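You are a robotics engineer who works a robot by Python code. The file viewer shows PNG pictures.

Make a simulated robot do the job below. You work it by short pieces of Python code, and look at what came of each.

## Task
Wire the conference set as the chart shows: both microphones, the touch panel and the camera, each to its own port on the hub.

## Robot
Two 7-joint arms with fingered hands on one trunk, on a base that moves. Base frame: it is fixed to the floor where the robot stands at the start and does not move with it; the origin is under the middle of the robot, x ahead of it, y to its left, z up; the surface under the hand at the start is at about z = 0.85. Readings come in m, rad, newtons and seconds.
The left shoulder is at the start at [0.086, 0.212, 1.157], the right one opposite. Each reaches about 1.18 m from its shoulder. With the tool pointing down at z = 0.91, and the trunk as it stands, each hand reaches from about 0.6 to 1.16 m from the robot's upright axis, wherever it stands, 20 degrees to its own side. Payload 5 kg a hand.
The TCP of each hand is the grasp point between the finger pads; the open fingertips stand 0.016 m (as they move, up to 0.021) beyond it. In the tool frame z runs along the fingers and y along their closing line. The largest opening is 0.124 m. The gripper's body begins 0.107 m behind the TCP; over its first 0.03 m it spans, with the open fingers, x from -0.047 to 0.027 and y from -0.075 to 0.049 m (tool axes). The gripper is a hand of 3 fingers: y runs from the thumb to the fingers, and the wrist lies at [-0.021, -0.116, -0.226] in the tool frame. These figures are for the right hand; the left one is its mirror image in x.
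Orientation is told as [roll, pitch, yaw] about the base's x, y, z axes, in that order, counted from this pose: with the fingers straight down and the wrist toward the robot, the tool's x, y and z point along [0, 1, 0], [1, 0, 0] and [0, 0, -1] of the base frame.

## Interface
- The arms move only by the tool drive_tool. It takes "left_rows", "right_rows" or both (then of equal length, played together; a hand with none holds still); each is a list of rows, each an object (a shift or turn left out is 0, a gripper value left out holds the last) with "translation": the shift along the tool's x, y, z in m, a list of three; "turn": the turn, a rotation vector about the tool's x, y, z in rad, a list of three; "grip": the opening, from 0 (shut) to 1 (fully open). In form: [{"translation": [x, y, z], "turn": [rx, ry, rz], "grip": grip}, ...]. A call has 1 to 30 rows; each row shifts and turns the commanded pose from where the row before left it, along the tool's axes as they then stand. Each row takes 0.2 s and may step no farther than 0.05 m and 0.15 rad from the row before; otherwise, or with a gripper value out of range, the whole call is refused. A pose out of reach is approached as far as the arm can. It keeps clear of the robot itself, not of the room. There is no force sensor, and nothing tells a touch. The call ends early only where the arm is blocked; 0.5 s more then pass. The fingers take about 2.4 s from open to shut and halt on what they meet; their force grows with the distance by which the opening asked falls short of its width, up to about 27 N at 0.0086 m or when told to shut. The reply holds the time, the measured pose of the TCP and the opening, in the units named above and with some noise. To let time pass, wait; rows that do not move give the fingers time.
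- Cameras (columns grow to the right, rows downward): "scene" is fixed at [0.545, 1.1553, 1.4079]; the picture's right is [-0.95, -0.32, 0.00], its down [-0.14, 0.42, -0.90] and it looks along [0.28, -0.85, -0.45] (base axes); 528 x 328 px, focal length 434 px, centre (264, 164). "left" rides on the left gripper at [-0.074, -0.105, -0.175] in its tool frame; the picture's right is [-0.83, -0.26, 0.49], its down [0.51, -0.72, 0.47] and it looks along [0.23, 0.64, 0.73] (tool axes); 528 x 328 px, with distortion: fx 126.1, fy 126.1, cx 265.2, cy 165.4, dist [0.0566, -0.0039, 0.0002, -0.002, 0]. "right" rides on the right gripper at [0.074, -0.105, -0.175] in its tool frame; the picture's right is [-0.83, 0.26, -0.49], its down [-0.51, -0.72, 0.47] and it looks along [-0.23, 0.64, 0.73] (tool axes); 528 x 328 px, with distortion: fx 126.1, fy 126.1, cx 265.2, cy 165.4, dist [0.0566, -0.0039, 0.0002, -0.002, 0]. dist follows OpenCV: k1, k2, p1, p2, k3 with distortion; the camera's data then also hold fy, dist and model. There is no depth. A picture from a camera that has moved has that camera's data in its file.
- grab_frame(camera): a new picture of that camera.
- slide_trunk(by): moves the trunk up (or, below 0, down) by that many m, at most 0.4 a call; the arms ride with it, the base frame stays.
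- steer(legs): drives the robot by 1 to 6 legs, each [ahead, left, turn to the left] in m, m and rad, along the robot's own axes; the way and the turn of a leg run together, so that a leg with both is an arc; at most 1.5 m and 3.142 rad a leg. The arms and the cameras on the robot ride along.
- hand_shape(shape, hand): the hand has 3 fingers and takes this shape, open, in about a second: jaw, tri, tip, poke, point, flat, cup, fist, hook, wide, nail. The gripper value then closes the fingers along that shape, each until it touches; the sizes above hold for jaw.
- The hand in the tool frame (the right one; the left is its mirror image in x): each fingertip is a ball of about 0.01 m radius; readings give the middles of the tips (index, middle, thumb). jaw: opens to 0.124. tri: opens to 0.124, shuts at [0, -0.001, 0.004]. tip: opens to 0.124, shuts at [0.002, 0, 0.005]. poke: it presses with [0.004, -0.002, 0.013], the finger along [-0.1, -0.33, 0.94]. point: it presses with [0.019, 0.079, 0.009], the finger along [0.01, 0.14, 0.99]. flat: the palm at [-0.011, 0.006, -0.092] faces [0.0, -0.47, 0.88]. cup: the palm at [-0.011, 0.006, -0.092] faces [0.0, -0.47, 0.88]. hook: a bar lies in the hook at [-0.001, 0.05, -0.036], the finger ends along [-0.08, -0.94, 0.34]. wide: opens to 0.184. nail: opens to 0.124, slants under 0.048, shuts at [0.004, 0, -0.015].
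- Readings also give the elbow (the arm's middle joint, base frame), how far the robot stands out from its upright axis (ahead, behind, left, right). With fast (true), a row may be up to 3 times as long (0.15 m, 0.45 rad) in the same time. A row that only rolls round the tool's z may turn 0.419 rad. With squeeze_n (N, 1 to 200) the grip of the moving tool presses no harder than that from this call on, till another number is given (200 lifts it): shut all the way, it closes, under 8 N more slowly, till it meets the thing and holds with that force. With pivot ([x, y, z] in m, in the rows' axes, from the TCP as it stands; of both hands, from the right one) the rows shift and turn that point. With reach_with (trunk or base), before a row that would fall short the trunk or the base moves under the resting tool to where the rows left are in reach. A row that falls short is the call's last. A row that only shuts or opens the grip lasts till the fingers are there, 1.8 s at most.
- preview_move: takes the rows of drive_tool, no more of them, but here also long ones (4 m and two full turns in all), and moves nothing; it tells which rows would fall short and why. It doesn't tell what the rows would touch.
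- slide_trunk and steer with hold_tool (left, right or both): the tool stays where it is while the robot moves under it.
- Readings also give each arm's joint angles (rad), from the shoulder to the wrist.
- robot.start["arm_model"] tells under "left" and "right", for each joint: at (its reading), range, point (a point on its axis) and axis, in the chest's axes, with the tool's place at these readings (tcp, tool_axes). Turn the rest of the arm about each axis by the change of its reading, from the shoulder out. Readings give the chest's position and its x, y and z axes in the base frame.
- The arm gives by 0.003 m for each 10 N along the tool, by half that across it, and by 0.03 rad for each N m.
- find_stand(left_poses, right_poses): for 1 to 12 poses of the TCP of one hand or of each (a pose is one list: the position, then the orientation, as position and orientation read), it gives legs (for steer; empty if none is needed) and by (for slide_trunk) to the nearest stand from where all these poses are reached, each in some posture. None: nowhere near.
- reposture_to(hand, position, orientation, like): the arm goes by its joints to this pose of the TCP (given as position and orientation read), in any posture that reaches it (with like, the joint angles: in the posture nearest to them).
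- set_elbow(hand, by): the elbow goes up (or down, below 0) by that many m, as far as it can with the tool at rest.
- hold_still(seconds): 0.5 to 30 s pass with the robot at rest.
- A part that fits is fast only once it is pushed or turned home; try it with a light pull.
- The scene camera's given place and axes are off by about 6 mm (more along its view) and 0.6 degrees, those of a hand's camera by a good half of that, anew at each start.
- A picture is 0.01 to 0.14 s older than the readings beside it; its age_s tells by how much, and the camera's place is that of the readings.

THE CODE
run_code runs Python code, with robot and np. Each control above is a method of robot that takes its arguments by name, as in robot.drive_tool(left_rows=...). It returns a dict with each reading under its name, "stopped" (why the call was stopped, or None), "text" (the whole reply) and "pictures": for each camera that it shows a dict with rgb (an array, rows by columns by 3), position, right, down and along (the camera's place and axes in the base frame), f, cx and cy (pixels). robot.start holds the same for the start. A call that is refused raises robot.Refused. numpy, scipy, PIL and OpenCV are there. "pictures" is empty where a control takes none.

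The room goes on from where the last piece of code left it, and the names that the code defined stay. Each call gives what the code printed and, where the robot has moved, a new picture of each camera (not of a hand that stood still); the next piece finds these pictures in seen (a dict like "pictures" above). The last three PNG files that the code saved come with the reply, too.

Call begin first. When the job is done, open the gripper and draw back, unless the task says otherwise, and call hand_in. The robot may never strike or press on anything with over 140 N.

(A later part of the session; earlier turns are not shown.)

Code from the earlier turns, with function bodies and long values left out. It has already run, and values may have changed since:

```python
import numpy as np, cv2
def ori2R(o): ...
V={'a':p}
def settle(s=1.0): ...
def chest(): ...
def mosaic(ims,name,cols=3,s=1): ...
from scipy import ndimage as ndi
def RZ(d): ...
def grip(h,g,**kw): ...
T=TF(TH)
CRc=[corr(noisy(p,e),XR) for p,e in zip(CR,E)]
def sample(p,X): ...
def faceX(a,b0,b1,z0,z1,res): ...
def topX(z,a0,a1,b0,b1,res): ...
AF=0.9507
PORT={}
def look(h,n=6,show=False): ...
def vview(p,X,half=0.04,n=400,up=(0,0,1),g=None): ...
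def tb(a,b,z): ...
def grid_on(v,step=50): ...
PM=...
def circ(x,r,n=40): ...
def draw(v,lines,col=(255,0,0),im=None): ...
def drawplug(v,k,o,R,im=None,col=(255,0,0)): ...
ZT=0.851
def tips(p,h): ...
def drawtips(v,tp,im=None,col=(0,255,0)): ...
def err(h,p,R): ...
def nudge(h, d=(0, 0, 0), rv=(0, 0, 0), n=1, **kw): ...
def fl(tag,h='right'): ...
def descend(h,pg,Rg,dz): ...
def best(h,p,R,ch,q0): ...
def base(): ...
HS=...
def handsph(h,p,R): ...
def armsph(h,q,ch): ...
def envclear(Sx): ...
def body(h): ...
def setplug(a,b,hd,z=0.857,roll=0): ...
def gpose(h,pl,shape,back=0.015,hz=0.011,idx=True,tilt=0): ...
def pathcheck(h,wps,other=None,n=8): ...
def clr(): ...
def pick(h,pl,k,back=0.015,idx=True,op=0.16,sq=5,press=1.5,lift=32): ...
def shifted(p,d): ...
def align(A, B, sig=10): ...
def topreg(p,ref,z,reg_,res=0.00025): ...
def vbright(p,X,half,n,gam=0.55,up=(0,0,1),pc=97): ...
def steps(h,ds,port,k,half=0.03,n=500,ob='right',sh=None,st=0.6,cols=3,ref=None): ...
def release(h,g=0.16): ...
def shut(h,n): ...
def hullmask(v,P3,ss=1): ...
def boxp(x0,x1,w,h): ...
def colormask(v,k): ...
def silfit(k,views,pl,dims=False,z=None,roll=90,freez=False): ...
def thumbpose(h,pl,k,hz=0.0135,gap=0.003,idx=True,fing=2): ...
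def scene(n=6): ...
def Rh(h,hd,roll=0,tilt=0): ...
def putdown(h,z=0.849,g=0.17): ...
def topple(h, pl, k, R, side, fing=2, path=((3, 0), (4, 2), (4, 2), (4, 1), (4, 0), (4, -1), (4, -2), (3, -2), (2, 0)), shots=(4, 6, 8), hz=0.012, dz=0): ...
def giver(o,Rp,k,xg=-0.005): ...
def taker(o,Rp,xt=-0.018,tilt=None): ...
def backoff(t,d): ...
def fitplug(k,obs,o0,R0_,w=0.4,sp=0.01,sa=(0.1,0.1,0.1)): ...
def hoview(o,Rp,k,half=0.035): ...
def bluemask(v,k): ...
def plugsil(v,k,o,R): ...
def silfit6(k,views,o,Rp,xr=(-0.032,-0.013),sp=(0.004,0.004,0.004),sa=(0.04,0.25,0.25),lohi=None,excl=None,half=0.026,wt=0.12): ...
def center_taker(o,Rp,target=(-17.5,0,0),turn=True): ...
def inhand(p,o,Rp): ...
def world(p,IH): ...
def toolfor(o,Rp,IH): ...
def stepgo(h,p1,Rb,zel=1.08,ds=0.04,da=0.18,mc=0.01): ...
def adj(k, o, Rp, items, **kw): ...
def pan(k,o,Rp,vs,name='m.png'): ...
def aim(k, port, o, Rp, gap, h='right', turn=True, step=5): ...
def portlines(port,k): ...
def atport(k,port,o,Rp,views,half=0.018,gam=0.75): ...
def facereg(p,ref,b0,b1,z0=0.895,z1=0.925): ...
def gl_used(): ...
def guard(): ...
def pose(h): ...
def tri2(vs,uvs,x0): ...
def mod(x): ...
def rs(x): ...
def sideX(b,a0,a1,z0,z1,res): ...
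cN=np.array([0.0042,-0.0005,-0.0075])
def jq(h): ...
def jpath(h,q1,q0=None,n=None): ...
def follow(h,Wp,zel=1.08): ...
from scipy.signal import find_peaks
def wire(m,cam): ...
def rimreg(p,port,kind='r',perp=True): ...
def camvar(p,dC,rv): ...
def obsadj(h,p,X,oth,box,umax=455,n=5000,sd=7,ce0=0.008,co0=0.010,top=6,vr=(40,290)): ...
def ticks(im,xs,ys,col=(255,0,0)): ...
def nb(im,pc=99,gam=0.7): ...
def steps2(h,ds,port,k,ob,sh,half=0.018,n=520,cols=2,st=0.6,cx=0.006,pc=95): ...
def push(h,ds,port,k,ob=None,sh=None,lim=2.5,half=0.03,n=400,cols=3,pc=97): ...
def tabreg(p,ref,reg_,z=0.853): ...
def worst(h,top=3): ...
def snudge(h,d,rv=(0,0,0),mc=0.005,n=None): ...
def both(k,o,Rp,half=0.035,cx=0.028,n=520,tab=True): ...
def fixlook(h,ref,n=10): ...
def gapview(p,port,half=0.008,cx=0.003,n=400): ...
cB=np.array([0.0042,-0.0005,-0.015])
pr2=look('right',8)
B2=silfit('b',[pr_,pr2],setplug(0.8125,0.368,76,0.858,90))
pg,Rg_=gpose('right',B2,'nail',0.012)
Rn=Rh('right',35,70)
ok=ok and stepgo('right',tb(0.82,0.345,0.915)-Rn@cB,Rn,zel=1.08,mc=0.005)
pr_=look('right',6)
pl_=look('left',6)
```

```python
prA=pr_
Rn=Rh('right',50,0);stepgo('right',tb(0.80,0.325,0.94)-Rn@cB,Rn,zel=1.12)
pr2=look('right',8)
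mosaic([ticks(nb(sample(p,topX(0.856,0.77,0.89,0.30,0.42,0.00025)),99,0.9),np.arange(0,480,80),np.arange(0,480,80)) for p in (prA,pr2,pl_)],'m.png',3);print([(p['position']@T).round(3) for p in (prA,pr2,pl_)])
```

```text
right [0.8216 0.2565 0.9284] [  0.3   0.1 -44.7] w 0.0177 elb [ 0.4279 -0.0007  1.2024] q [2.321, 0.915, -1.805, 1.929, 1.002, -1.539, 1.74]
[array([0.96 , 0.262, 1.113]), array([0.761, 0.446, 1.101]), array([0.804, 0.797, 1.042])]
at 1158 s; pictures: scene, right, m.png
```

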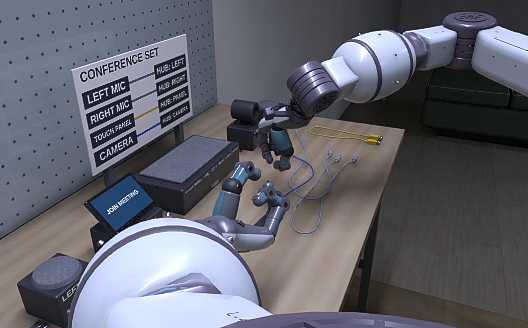

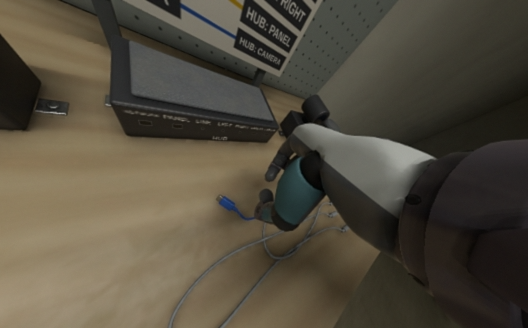

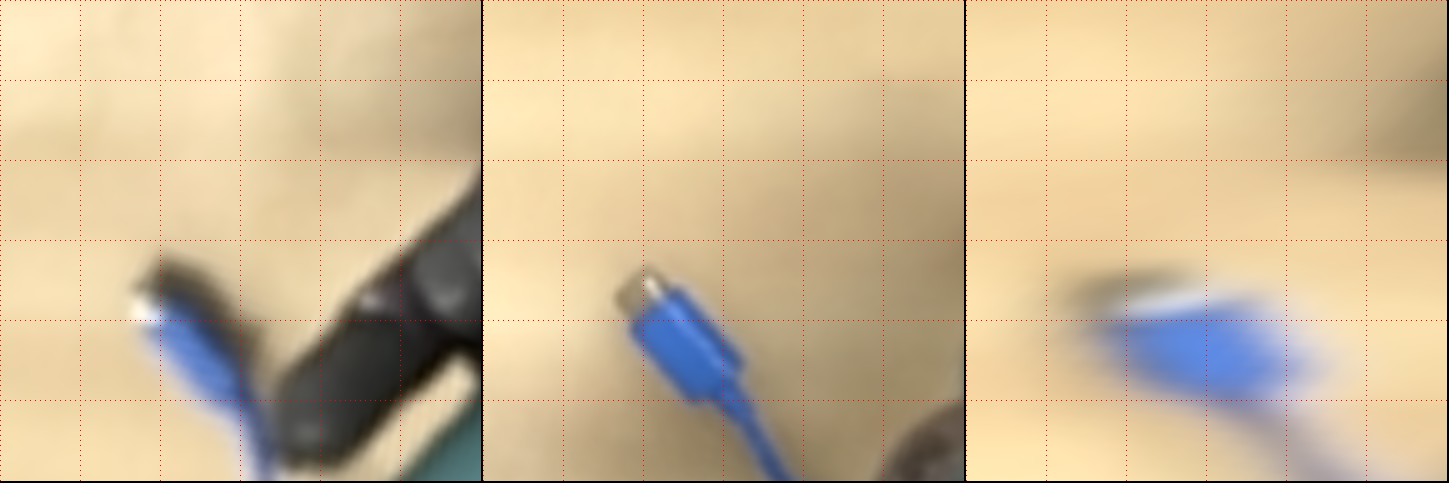

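```python
grip('right',0.02)
pP=setplug(0.8125,0.3755,38,0.857,0)
pg,Rg_=gpose('right',pP,'nail',0.012,hz=0.011+0.0075)
pg=pg+pP[1][:,1]*0.002
stepgo('right',pg+[0,0,0.03],Rg_,zel=1.12)
descend('right',pg,Rg_,10);descend('right',pg,Rg_,3);nudge('right',[0,0,(pg[2]-pose('right')[0][2])*1000-1.0]);settle(0.8);print(err('right',pg,Rg_)[0]);fl('','right')
p1_=look('right',6);settle(20)
nudge('right',[0,0,30],n=6);settle(0.5)
Rn=Rh('right',50,0);stepgo('right',tb(0.80,0.325,0.94)-Rn@cB,Rn,zel=1.12)
pr2=look('right',8)
mosaic([ticks(nb(sample(p,topX(0.856,0.77,0.89,0.30,0.42,0.00025)),99,0.9),np.arange(0,480,80),np.arange(0,480,80)) for p in (p1_,pr2)],'m.png',3)
```

```text
right [0.8261 0.2971 0.8841] [ -0.2  -0.2 -56.6] w 0.002 elb [0.4745 0.0422 1.1905] q [2.264, 0.78, -1.829, 1.874, 1.014, -1.66, 2.009]
descend 10 [-2.1  1.6 11.8] [-0.24  0.03  0.16]
descend 3 [ 0.7 -1.6  2.3] [ 0.21 -0.27 -0.36]
[-0.6  0.4 -1.3]
 1166.7 w 0.0023 gap 23.4 [[6.9, 11.1, -13.8], [-12.6, -4.2, -57.5], [2.9, -11.9, -16.0]]
right [0.8207 0.2525 0.925 ] [ -0.1   0.  -44.9] w 0.0033 elb [ 0.4241 -0.003   1.2034] q [2.293, 0.918, -1.791, 1.925, 0.986, -1.545, 1.737]
at 1191 s; pictures: scene, right, m.png
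```

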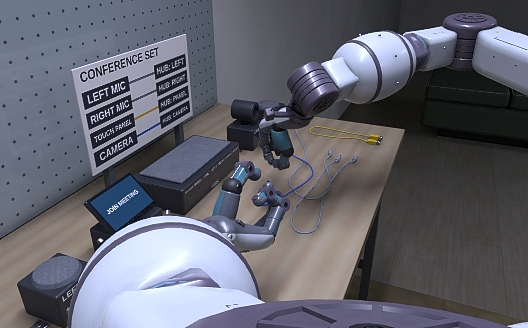

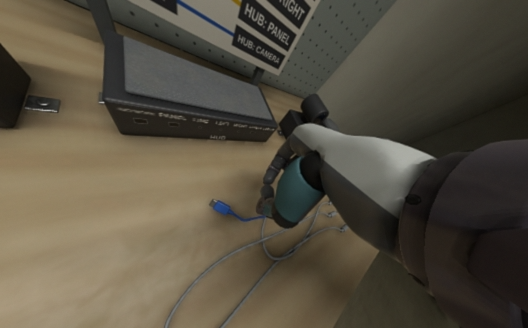

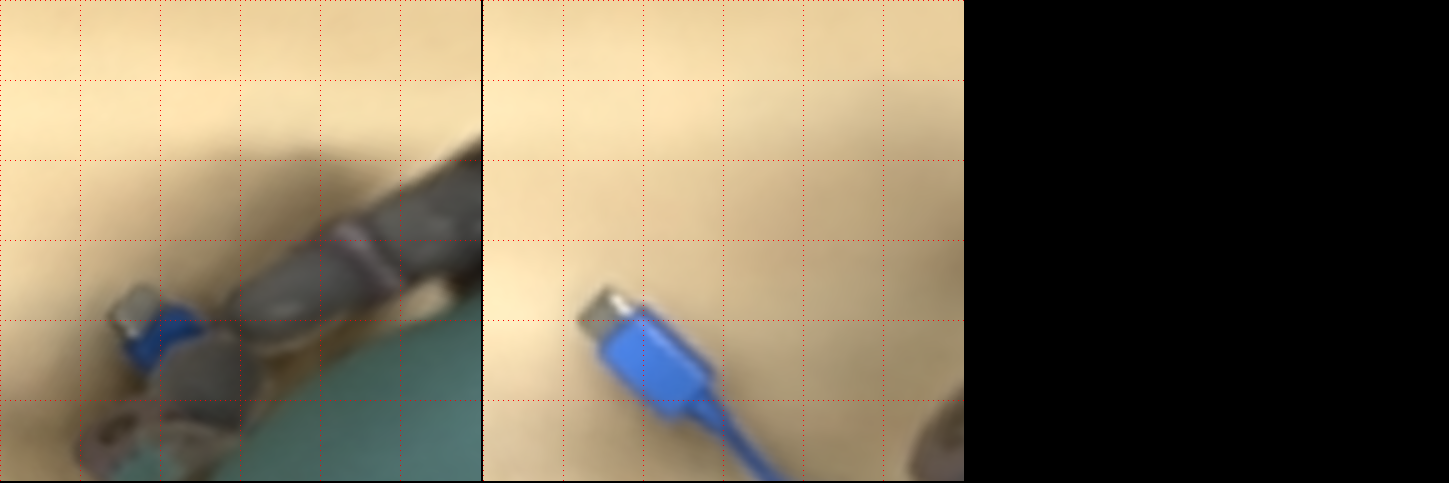

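```python
def leanfit(k,views,pl):
    m=PM[k];o0=pl[0]@T;d=pl[1][:,0]@T;hd=np.degrees(np.arctan2(d[1],d[0]));r0=np.degrees(np.arcsin((pl[1][:,1]@T)[2]))
    vs=[vview(p,pl[0]-0.009*pl[1][:,0],0.028,200) for p in views];ms=[colormask(v,k) for v in vs]
    def mk(x):
        r=r0+x[3]*5;zz=ZT+(m['w']*abs(np.sin(np.radians(r)))+m['h']*abs(np.cos(np.radians(r))))/2-0.0004*abs(np.sin(np.radians(2*r)))
        return setplug(o0[0]+x[0]/1000,o0[1]+x[1]/1000,hd+x[2]*2,zz,r),r
    def f(x):
        (o,R),r=mk(x);out=[]
        for v,ma in zip(vs,ms):
            b=np.maximum(hullmask(v,boxp(-m['L'],0,m['w'],m['h'])@R.T+o),hullmask(v,np.r_[circ(-m['L'],0.0035,12),circ(-m['L']-0.009,0.0026,12)]@R.T+o))
            if (R.T@(v['position']-o))[0]>0: b=b*(1-hullmask(v,boxp(0,m['l'],m['wp'],m['hp'])@R.T+o))
            out.append((cv2.GaussianBlur(b,(0,0),2.5)-ma).ravel())
        return np.concatenate(out)
    x=np.zeros(4)
    for it in range(25):
        r=f(x);J=np.stack([(f(x+e*0.3)-f(x-e*0.3))/0.6 for e in np.eye(4)],1);J=np.r_[J,np.diag([0,0,0,1.])];dx=-np.linalg.lstsq(J,np.r_[r,0,0,0,x[3]],rcond=None)[0];x+=dx
        if abs(dx).max()<0.02: break
    (o,R),r=mk(x);d=R[:,0]@T;print(k,(o@T).round(4),'hd %.1f roll %.0f'%(np.degrees(np.arctan2(d[1],d[0])),r));return o,R
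grip('right',0.20)
B2=leanfit('b',[pr2],setplug(0.8075,0.3855,44,0.858,-35))
d_=B2[1][:,0]@T;hd=np.degrees(np.arctan2(d_[1],d_[0]))
Rg_=Rh('right',hd,-8);c_=B2[0]-0.017*B2[1][:,0];c_[2]=ZT+0.0138;pg=c_-Rg_@cB+(T@RZ(hd))[:,1]*0.0005
stepgo('right',pg+[0,0,0.035],Rg_,zel=1.12,mc=0.005)
pr3=look('right',8)
mosaic([drawplug(vview(p,B2[0]-0.01*B2[1][:,0],0.035,450),'b',*B2) for p in (pr2,pr3)],'m.png',2)
```

```text
b [0.8072 0.3868 0.8583] hd 47.2 roll -42
right [0.8214 0.3063 0.8845] [ -0.2  -7.8 -47.6] w 0.0246 elb [0.474  0.0383 1.1935] q [2.281, 0.791, -1.873, 1.972, 0.853, -1.642, 1.965]
at 1196 s; pictures: scene, right, m.png
```

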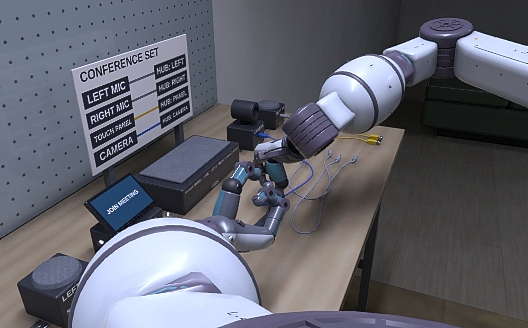

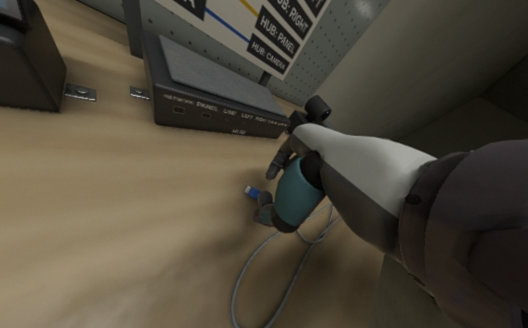

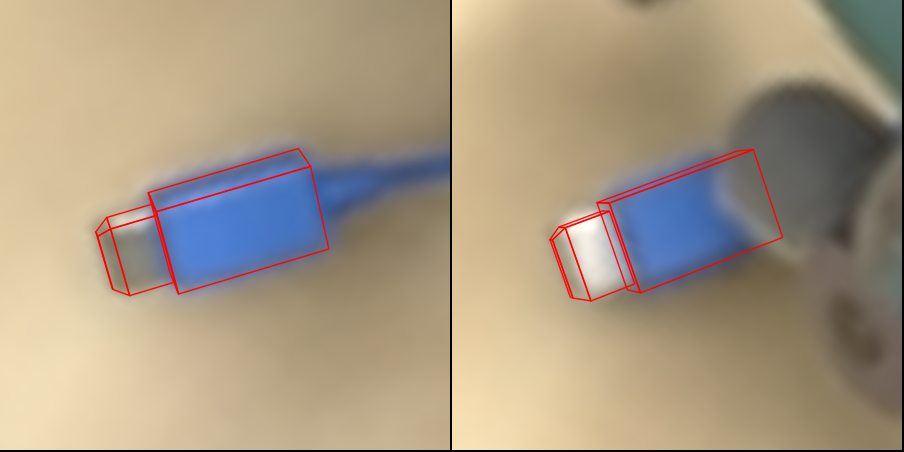

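```python
def pick2(h,pg,Rg,pl,k,sq=6,press=0.5,lift=32):
    descend(h,pg,Rg,18);descend(h,pg,Rg,5)
    p=look(h);v=vview(p,pg+[0,0,0.012],0.04,450);im1=drawtips(v,tips(p,h),drawplug(v,k,*pl))
    e=(pg-0.5*(p[h+'_p']+pose(h)[0]))@T*1000
    nudge(h,[e[0]*0.7,e[1]*0.7,e[2]-press],n=2);settle(0.6);print('down',err(h,pg,Rg)[0]);fl('down',h)
    grip(h,0.0,squeeze_n=sq);settle(1.0);fl('shut',h)
    p=look(h);v1=vview(p,pg+[0,0,0.012],0.04,450)
    nudge(h,[0,0,lift],n=int(np.ceil(lift/8)));settle(0.6);fl('up',h)
    p=look(h);v2=vview(p,p[h+'_p']+[0,0,0.012],0.04,450);V['held']=p
    mosaic([im1,v1,v2],'m.png',3)
pick2('right',pg,Rg_,B2,'b',sq=6,press=0.0)
```

```text
descend 18 [ 0.8 -0.8 20. ] [ 0.19 -0.13 -0.02]
descend 5 [ 0.9 -0.2  5.1] [ 0.19 -0.13 -0.02]
down [-1.4 -1.5  0.6]
down 1201.0 w 0.0246 gap 46.3 [[3.8, 23.4, -13.4], [-12.6, -4.2, -57.5], [2.6, -22.8, -16.6]]
shut 1203.5 w 0.0095 gap 32.1 [[6.2, 13.7, -14.9], [-12.2, -3.2, -71.4], [3.2, -18.2, -16.7]]
up 1205.3 w 0.0094 gap 32.1 [[6.2, 13.7, -14.9], [-12.2, -3.2, -71.4], [3.2, -18.2, -16.7]]
at 1205 s; pictures: scene, right, m.png
```

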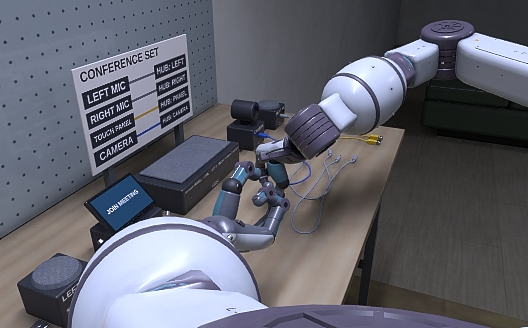

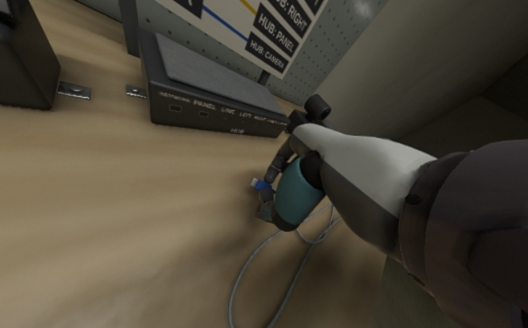

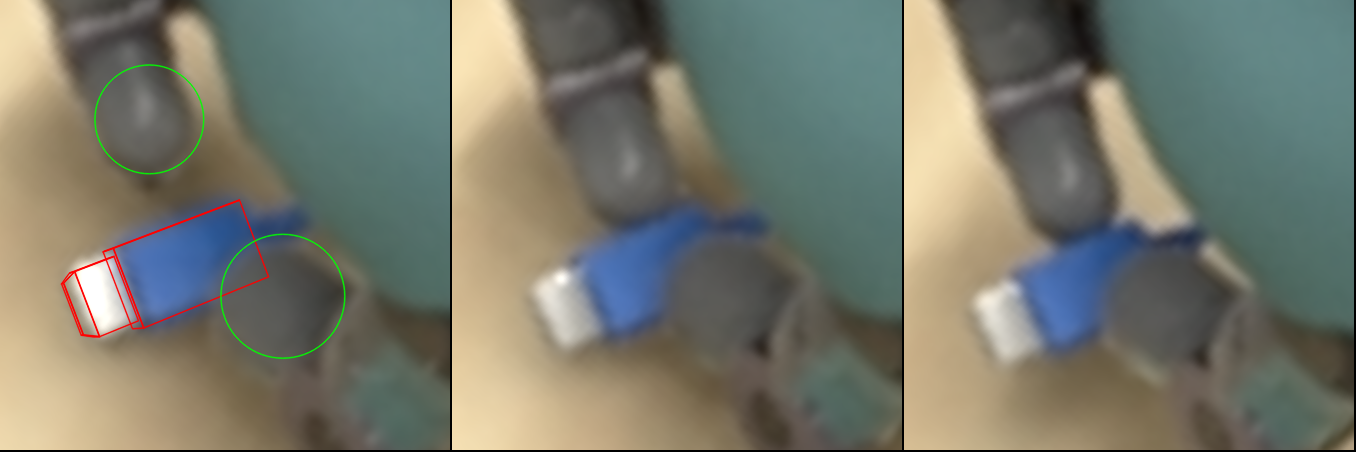

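```python
shut('right',10);fl('','right')
Rn=Rh('right',0,30);pn=T@(PORT['hCAM']+[-0.017-0.0095-0.035,0.0,0.004])-Rn@cN
e_,mg,q_,el=best('right',pn+T@[0.04,0,-0.004],Rn,chest(),jq('right'));print(e_,mg,q_.round(2),el)
pA,RA=pose('right')
ok=stepgo('right',pA+[0,0,0.015],RA,zel=1.12) and stepgo('right',pn,Rn,zel=1.14,mc=0.005);fl('','right')
RoL=ori2R(np.radians([134.2,44.5,-155.8]));poL=np.array([0.7948,-0.0429,0.961])+T@[-0.014-0.018,0.202,0.003]
print(pathcheck('left',[(poL+T@[-0.02,0.15,0.04],RoL),(poL,RoL)]))
```

```text
1206.6 w 0.0074 gap 30.1 [[5.8, 12.2, -13.4], [-12.2, -3.2, -71.4], [2.8, -17.7, -15.8]]
4.18480652655447e-06 0.5002407646062226 [ 2.23  0.71 -1.79  1.19  1.58 -1.51  2.03] [0.5006 0.0639 1.1831]
right [0.821  0.3012 0.8969] [  0.   -8.  -47.7] w 0.0074 elb [0.4708 0.0349 1.1976] q [2.299, 0.801, -1.874, 1.981, 0.86, -1.642, 1.958]
right [0.9056 0.2048 0.8865] [  0.2  29.7 -94.4] w 0.0074 elb [0.4714 0.031  1.1536] q [2.14, 0.805, -1.602, 1.349, 1.466, -1.6, 2.107]
 1214.4 w 0.0074 gap 29.8 [[5.8, 12.2, -13.4], [-12.2, -3.2, -71.4], [2.8, -17.4, -15.5]]
path hand/arm/other/err [[0.041, 0.078, 0.118, 0.0], [0.015, 0.038, 0.036, 0.0]]
[[0.0414 0.078  0.1183 0.    ]
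 [0.0148 0.038  0.0356 0.    ]]
at 1214 s; pictures: scene, right
```

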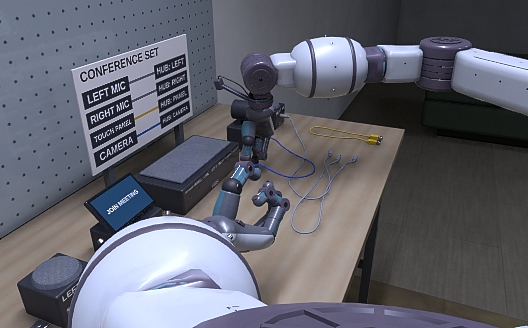

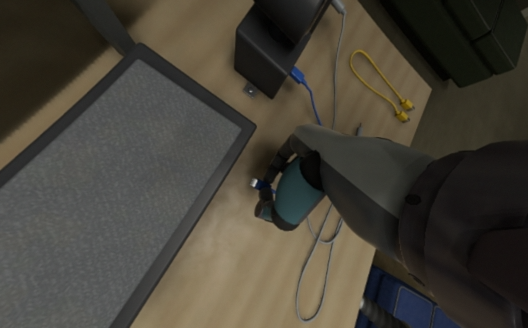

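```python
ok=stepgo('left',poL+T@[-0.02,0.15,0.04],RoL,zel=1.1) and stepgo('left',poL,RoL,zel=1.06,ds=0.025);clr();fl('','right')
pl_=look('left',12);pr_=look('right',12);print(pl_['position']@T,pr_['position']@T)
pA,RA=pose('right');o1=pA+RA@cN+T@[0.016,0,0];Rp1=T.copy()
vs=[vbright(p,o1,0.02,520,0.7,pc=99) for p in (pl_,pr_)]
v3=vbright(pl_,T@PORT['hCAM'],0.02,520,0.6,pc=90)
mosaic([grid_on(drawplug(v,'b',o1,Rp1)) for v in vs]+[grid_on(vs[0]),grid_on(draw(v3,portlines('hCAM','b'),(0,255,0)))],'m.png',2)
```

```text
left [0.7735 0.3095 1.0004] [ 134.4   44.6 -155.9] w 0.0194 elb [0.6532 0.8669 1.2025] q [2.285, 0.274, -2.204, 1.382, -2.587, -1.107, 1.503]
left [0.7789 0.1622 0.9664] [ 134.3   44.9 -155.6] w 0.0194 elb [0.6535 0.7268 1.1483] q [2.168, -0.01, -2.168, 1.07, -2.546, -1.089, 1.55]
clear env L 0.016/0.042 R 0.016/0.127  LR 0.036
 1229.7 w 0.0068 gap 29.1 [[5.9, 11.7, -14.5], [-12.2, -3.2, -71.4], [4.1, -17.3, -15.8]]
[0.8965 0.3837 0.9133] [0.9567 0.2851 1.0889]
at 1230 s; pictures: scene, left, m.png
```

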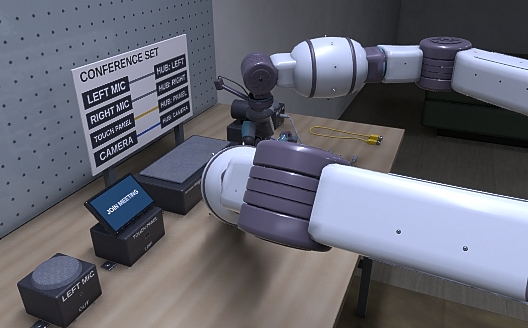

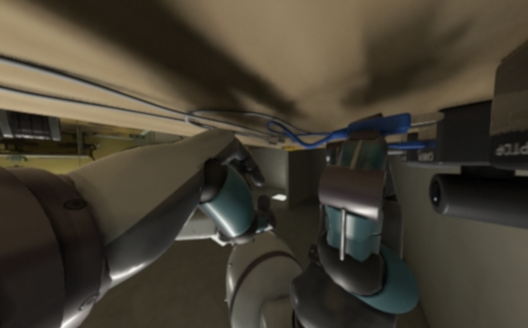

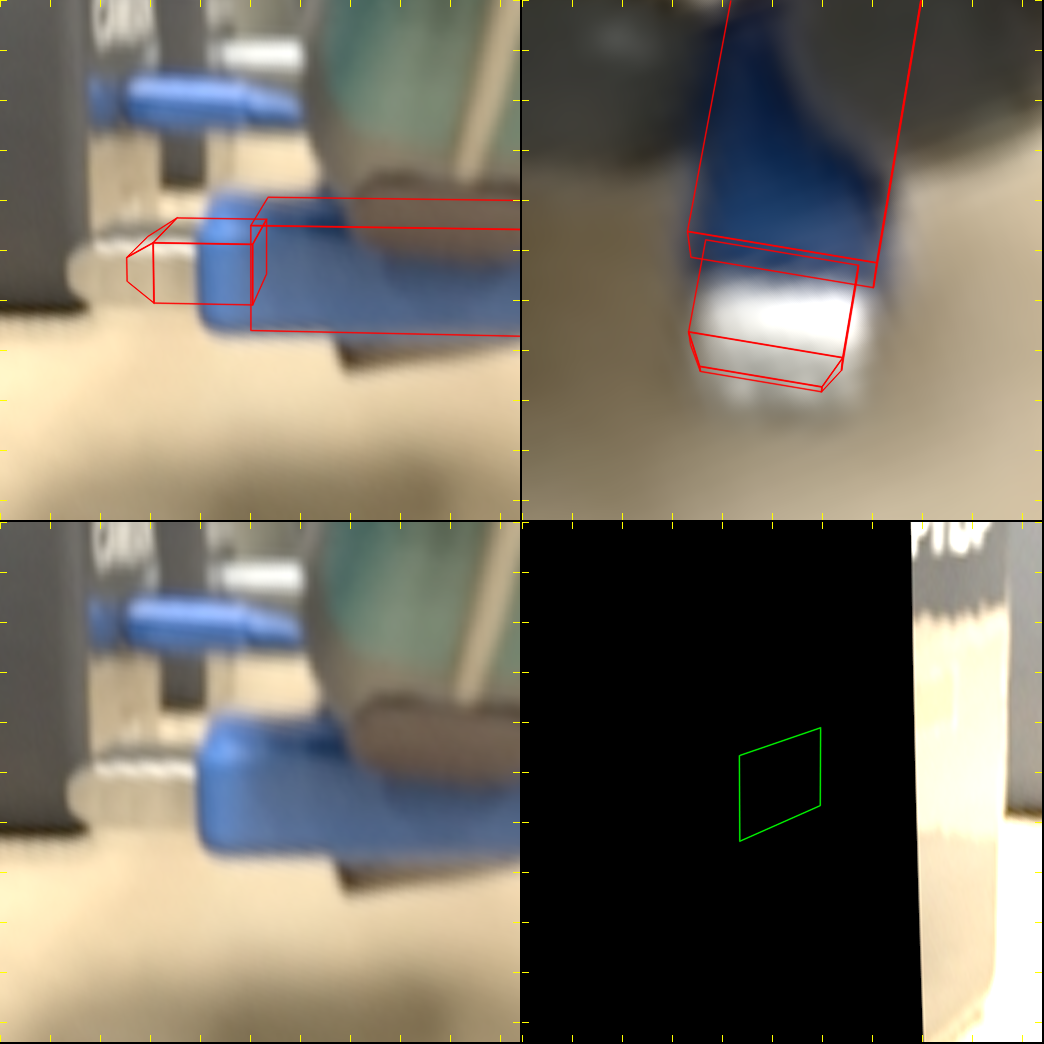

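```python
shut('right',8)
pA,RA=pose('right')
othR=np.r_[handsph('right',pA+T@[0.012,0,-0.003],RA),handsph('right',pA+T@[0.04,0,-0.003],RA),body('right')[len(HS):]]
OA=obsadj('left',pl_,T@PORT['hCAM'],othR,[(0.903,0.918),(0.37,0.405),(0.897,0.92)],umax=465,n=12000,sd=10,ce0=0.004,co0=0.010,top=5)
```

```text
459
0.012 0.016 [0.904 0.381 0.911] [-6. -8. 14.] [417.  89.] mg 0.38 arm 0.020 0.066
0.012 0.019 [0.903 0.395 0.919] [-0. -4. 11.] [422. 107.] mg 0.39 arm 0.042 0.079
0.012 0.019 [0.903 0.376 0.91 ] [-3. -4. 11.] [450.  95.] mg 0.37 arm 0.028 0.065
0.012 0.018 [0.903 0.38  0.912] [-14.  -3.  11.] [459.  45.] mg 0.40 arm 0.017 0.071
0.012 0.018 [0.903 0.397 0.908] [-0. -0. 11.] [425. 127.] mg 0.39 arm 0.035 0.079
at 1231 s; pictures: scene
```

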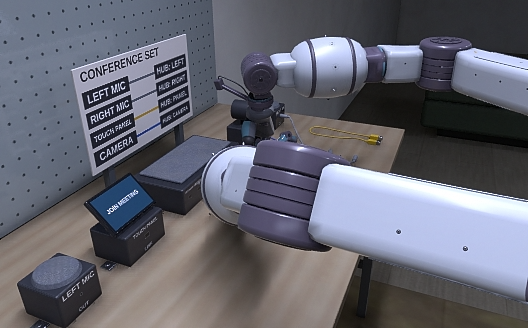

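```python
nudge('right',[19,0,-4],n=4);settle(0.5)
pn,Rn=OA[2];stepgo('left',pn,Rn,zel=1.05,ds=0.015,da=0.08,mc=0.006);clr();fl('','right')
pl_=look('left',12);pr_=look('right',12);print(pl_['position']@T,pr_['position']@T)
pl2,shL=rimreg(pl_,'hCAM')
o1=o1+T@[0.019+0.003,0,-0.004]
vs=atport('b','hCAM',o1,Rp1,[pl2,pr_],half=0.022)
```

```text
left [0.8125 0.1326 0.9642] [ 141.5   46.  -139.7] w 0.0194 elb [0.652  0.7203 1.1225] q [2.112, -0.021, -2.096, 1.049, -2.482, -0.911, 1.412]
clear env L 0.010/0.026 R 0.011/0.114  LR 0.022
 1236.2 w 0.0071 gap 28.2 [[5.9, 11.7, -14.5], [-12.2, -3.2, -71.4], [2.2, -16.2, -16.2]]
[0.905  0.3751 0.9091] [0.9735 0.2862 1.0844]
rimreg 0.61 [-1.23 -0.31 -1.26] [0.0152 0.006 ]
tip-port mm [-12.97   1.44   0.2 ] yaw -0.0 pitch(up) 0.0 roll 0.0
at 1236 s; pictures: scene, right, left, m.png
```

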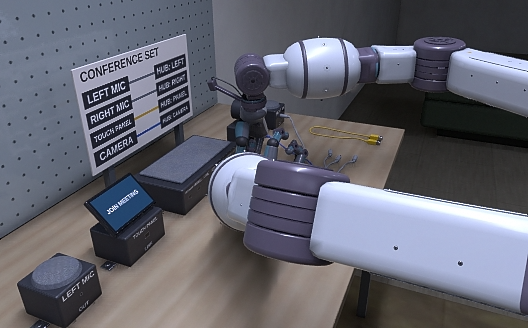

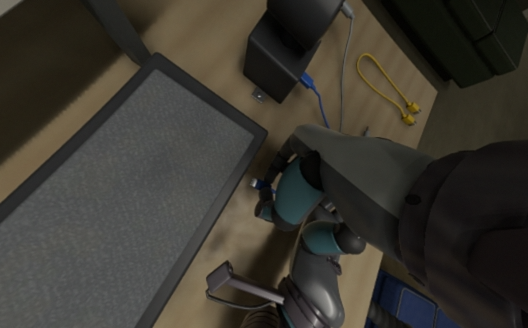

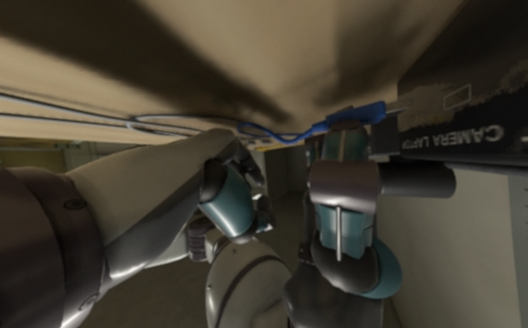

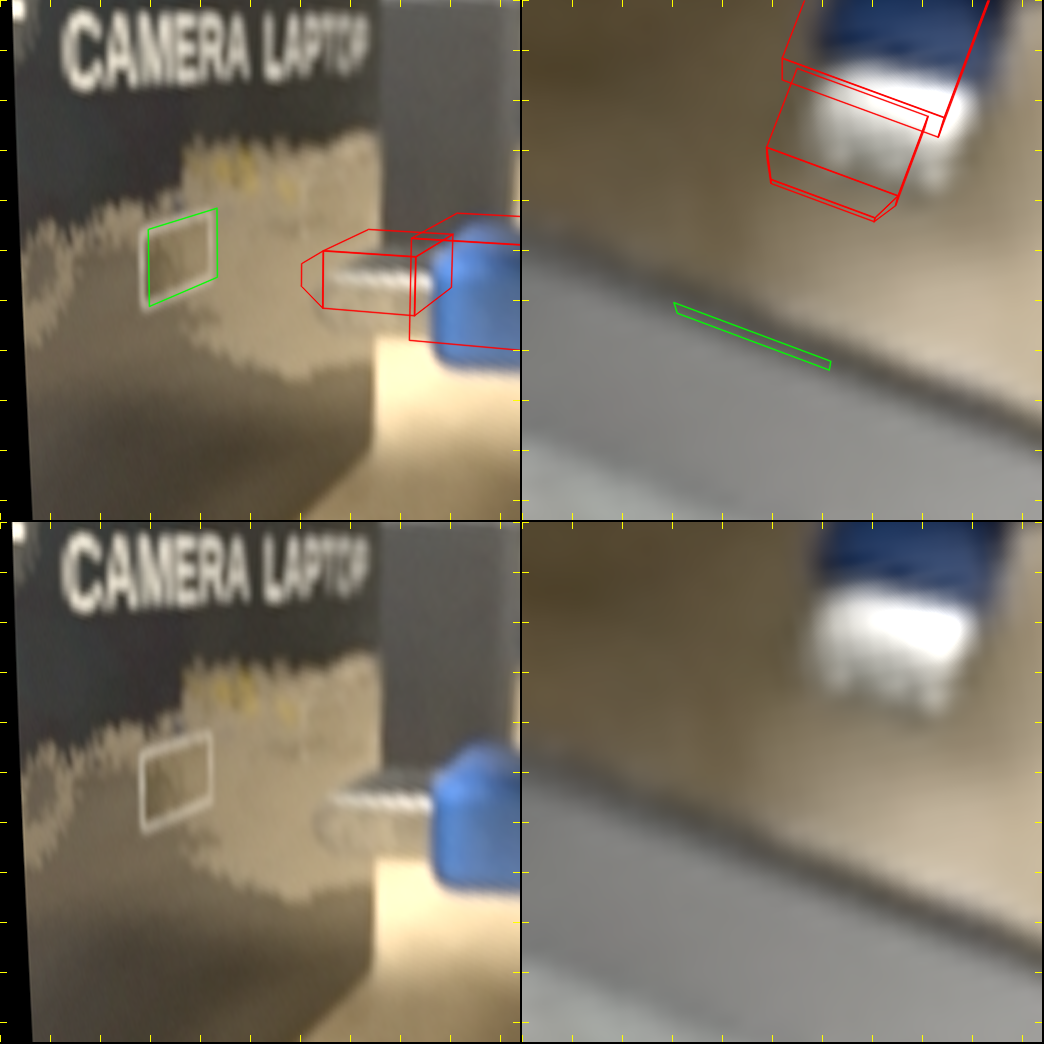

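```python
Xf=faceX(AF,0.195,0.295,0.85,0.945,0.0002)
imf=ticks(nb(sample(CRc[12],Xf),90),[(0.295-b)/0.0002 for b in (0.275,0.236,0.21)],[(0.945-z)/0.0002 for z in (0.93,0.92,0.889)])
Xt=topX(0.927,0.92,1.015,0.195,0.295,0.0002)
imt=[ticks(nb(sample(p,Xt),99),[(0.295-b)/0.0002 for b in (0.275,0.236,0.21)],[(1.015-AF)/0.0002]) for p in (pr_,CRc[12])]
mosaic([imf]+imt,'m.png',3);print(CRc[12]['position']@T,pr_['position']@T)
Xt=topX(0.927,0.96,1.0,0.19,0.52,0.0001);g_=sample(pr_,Xt).mean(2).mean(0);d_=np.gradient(ndi.gaussian_filter1d(g_,6))
print([(round(0.52-i*0.0001,4),round(float(d_[i]),2)) for i in find_peaks(abs(d_),height=0.15)[0]])
```

```text
[0.8018 0.3589 0.994 ] [0.9735 0.2862 1.0844]
[(np.float64(0.4424), 1.49), (np.float64(0.2288), -0.96), (np.float64(0.2153), -0.57), (np.float64(0.2126), 2.09)]
at 1236 s; pictures: m.png
```

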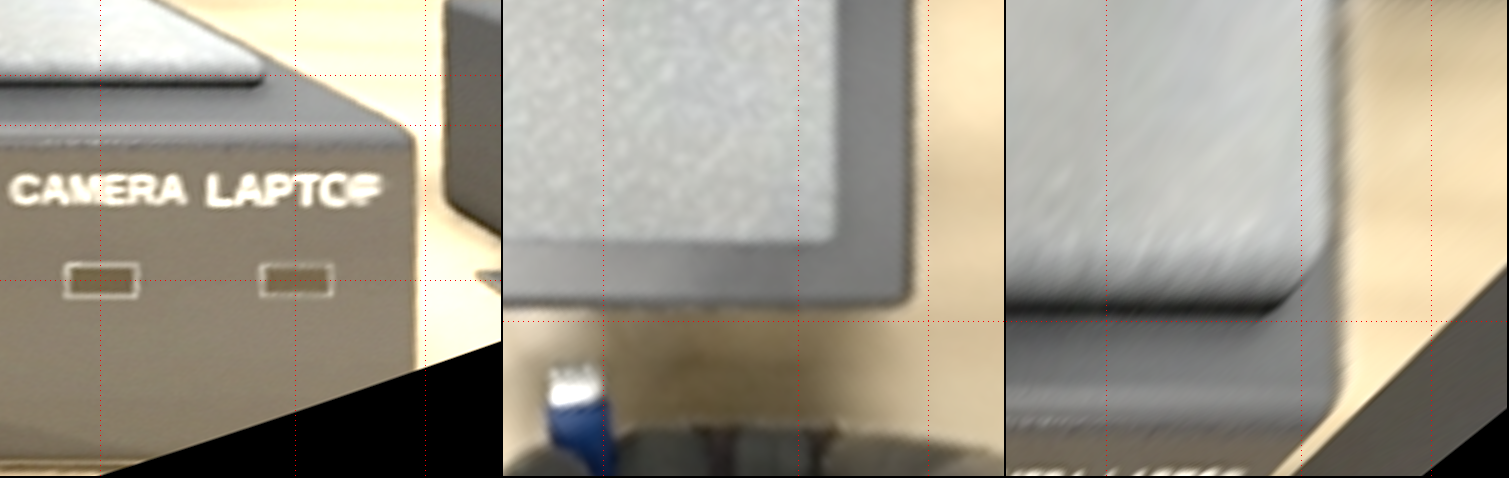

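```python
PORT['hCAM'][1]=0.2748
shL=shL+np.array([-0.4,-0.15,0.05]);pl2=shifted(pl_,shL);HUBREF=shifted(pr_,[-1.1,2.4,0])
o1=T@(PORT['hCAM']+[-0.0255,0.0055,-0.0015]);Rp1=T@RZ(9)
vs=[vbright(p,o1-T@[0.002,0,0],0.018,620,0.7,pc=99) for p in (pl2,HUBREF)]
mosaic([grid_on(drawplug(v,'b',o1,Rp1)) for v in vs]+[grid_on(v) for v in vs],'m.png',2)
```

```text
at 1236 s; pictures: m.png
```

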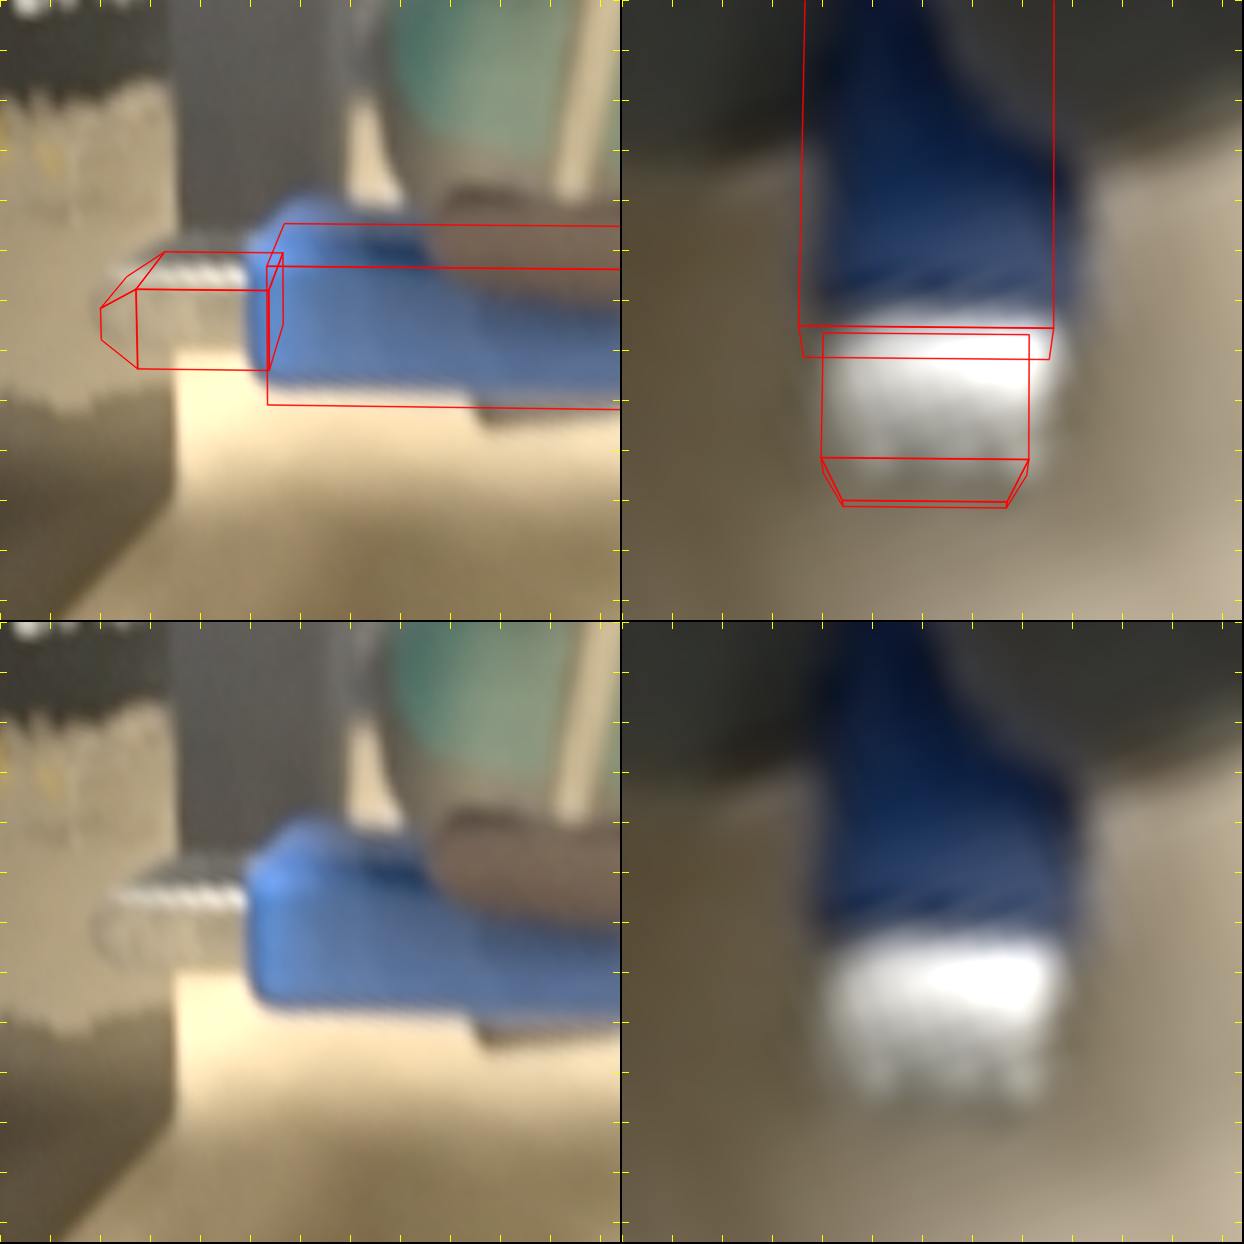

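```python
o1=T@(PORT['hCAM']+[-0.025,0.0065,-0.0003]);Rp1=T@RZ(6.5)
aim('b','hCAM',o1,Rp1,6);fl('','right');clr()
def hubreg(p,ref,b0=0.20,b1=0.30): return topreg(p,ref,0.921,(0.945,1.02,b0,b1),res=0.00025)
pl_=look('left',12);pr_=hubreg(look('right',12),HUBREF);pl2=shifted(pl_,shL)
o1=T@(PORT['hCAM']-[0.0155,0,0]);Rp1=T.copy()
vs=atport('b','hCAM',o1,Rp1,[pl2,pr_],half=0.018)
```

```text
aim [ 9.5 -4.   0.3] [ 0.   0.  -6.5]
 1238.1 w 0.0071 gap 28.2 [[5.9, 11.7, -14.5], [-12.2, -3.2, -71.4], [2.2, -16.2, -16.2]]
clear env L 0.010/0.026 R 0.011/0.111  LR 0.027
topreg 0.94 [-1.37  2.41  0.  ]
tip-port mm [-6.  0.  0.] yaw -0.0 pitch(up) 0.0 roll 0.0
at 1238 s; pictures: scene, right, m.png
```

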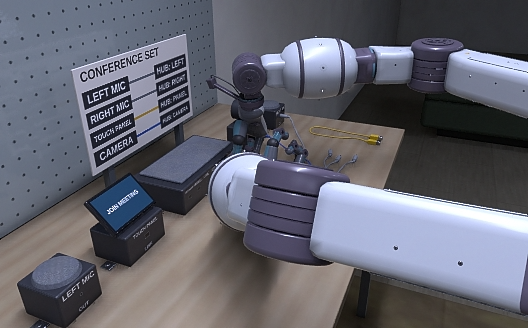

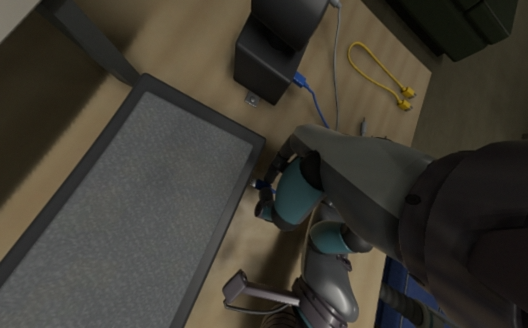

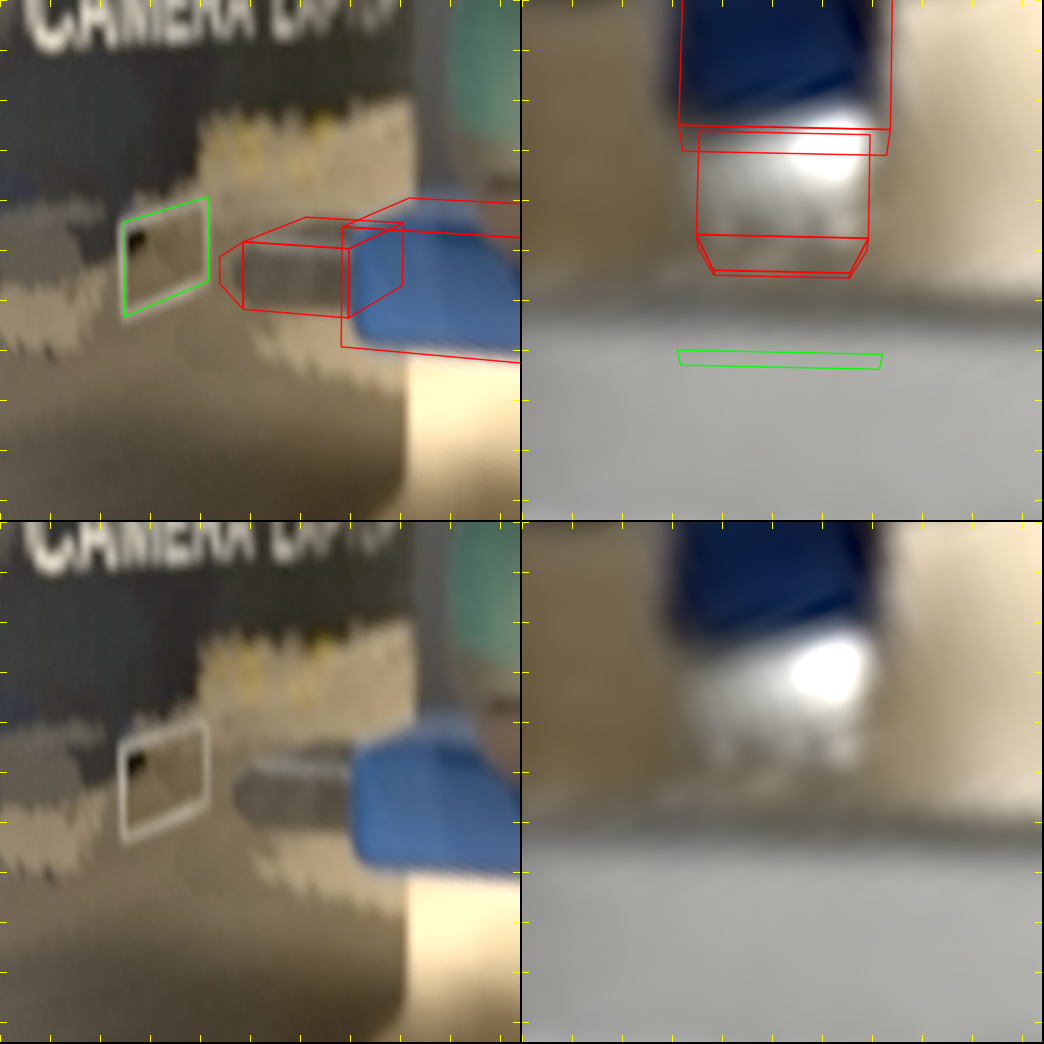

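```python
steps2('right',[[5,0.4,-0.2],[2.5,0,0],[2,0,0],[2,0,0]],'hCAM','b','left',shL,half=0.018,cx=0.007,st=0.5)
```

```text
[ 5.   0.4 -0.2] lag [1.9 1.  1.8] w 0.0071 idx/thumb moved [[0.0, 0.0, 0.0], [0.0, 0.0, 0.0]] i-t [  1.2 -23.7 -15.3]
[ 7.5  0.4 -0.2] lag [0.4 0.3 2.3] w 0.0071 idx/thumb moved [[0.0, 0.0, 0.0], [0.0, 0.0, 0.0]] i-t [  1.2 -23.7 -15.3]
[ 9.5  0.4 -0.2] lag [-0.3  1.3  1. ] w 0.0066 idx/thumb moved [[0.0, -0.5, -0.9], [0.8, 0.4, 1.3]] i-t [  0.4 -24.6 -17.5]
[11.5  0.4 -0.2] lag [ 0.8 -0.4  2.3] w 0.0065 idx/thumb moved [[0.0, -0.9, -1.2], [0.3, -1.3, 0.8]] i-t [  0.9 -23.3 -17.3]
at 1244 s; pictures: scene, right, m.png
```

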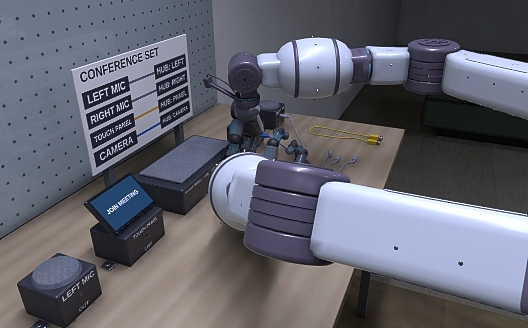

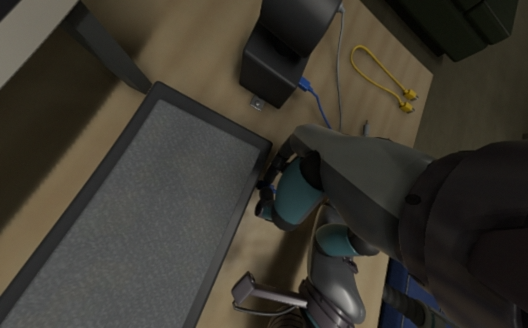

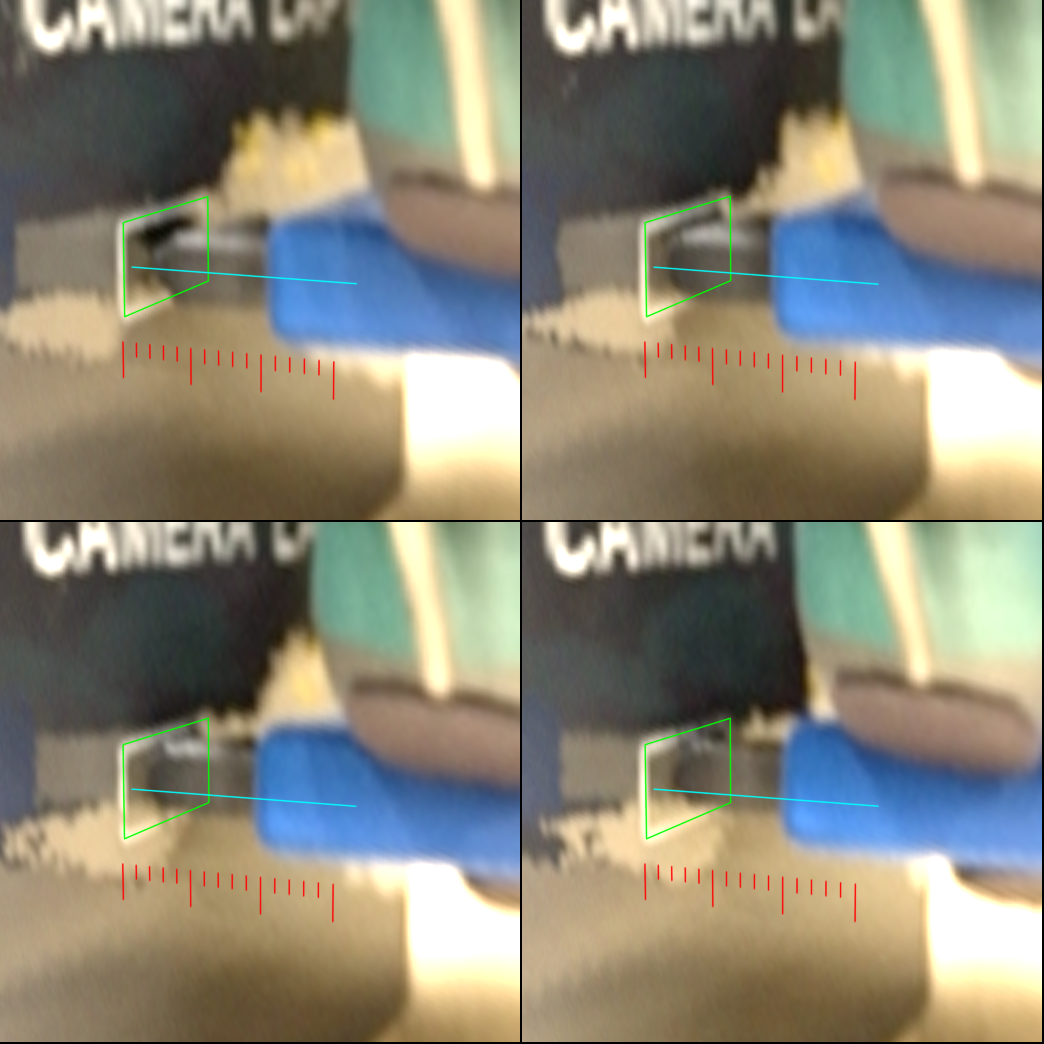

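```python
nudge('right',[-5,0,0],n=2);settle(0.8);fl('','right')
pl_=look('left',12);pr_=hubreg(look('right',12),HUBREF);pl2=shifted(pl_,shL)
o1=T@(PORT['hCAM']-[0.0135,0,0]);Rp1=T.copy()
vs=atport('b','hCAM',o1,Rp1,[pl2,pr_],half=0.018)
```

```text
1245.9 w 0.0063 gap 29.0 [[6.6, 12.8, -14.3], [-12.2, -3.2, -71.4], [4.4, -16.0, -17.0]]
topreg 0.91 [-2.34  1.66  0.  ]
tip-port mm [-4.  0.  0.] yaw -0.0 pitch(up) 0.0 roll 0.0
at 1246 s; pictures: scene, right, m.png
```

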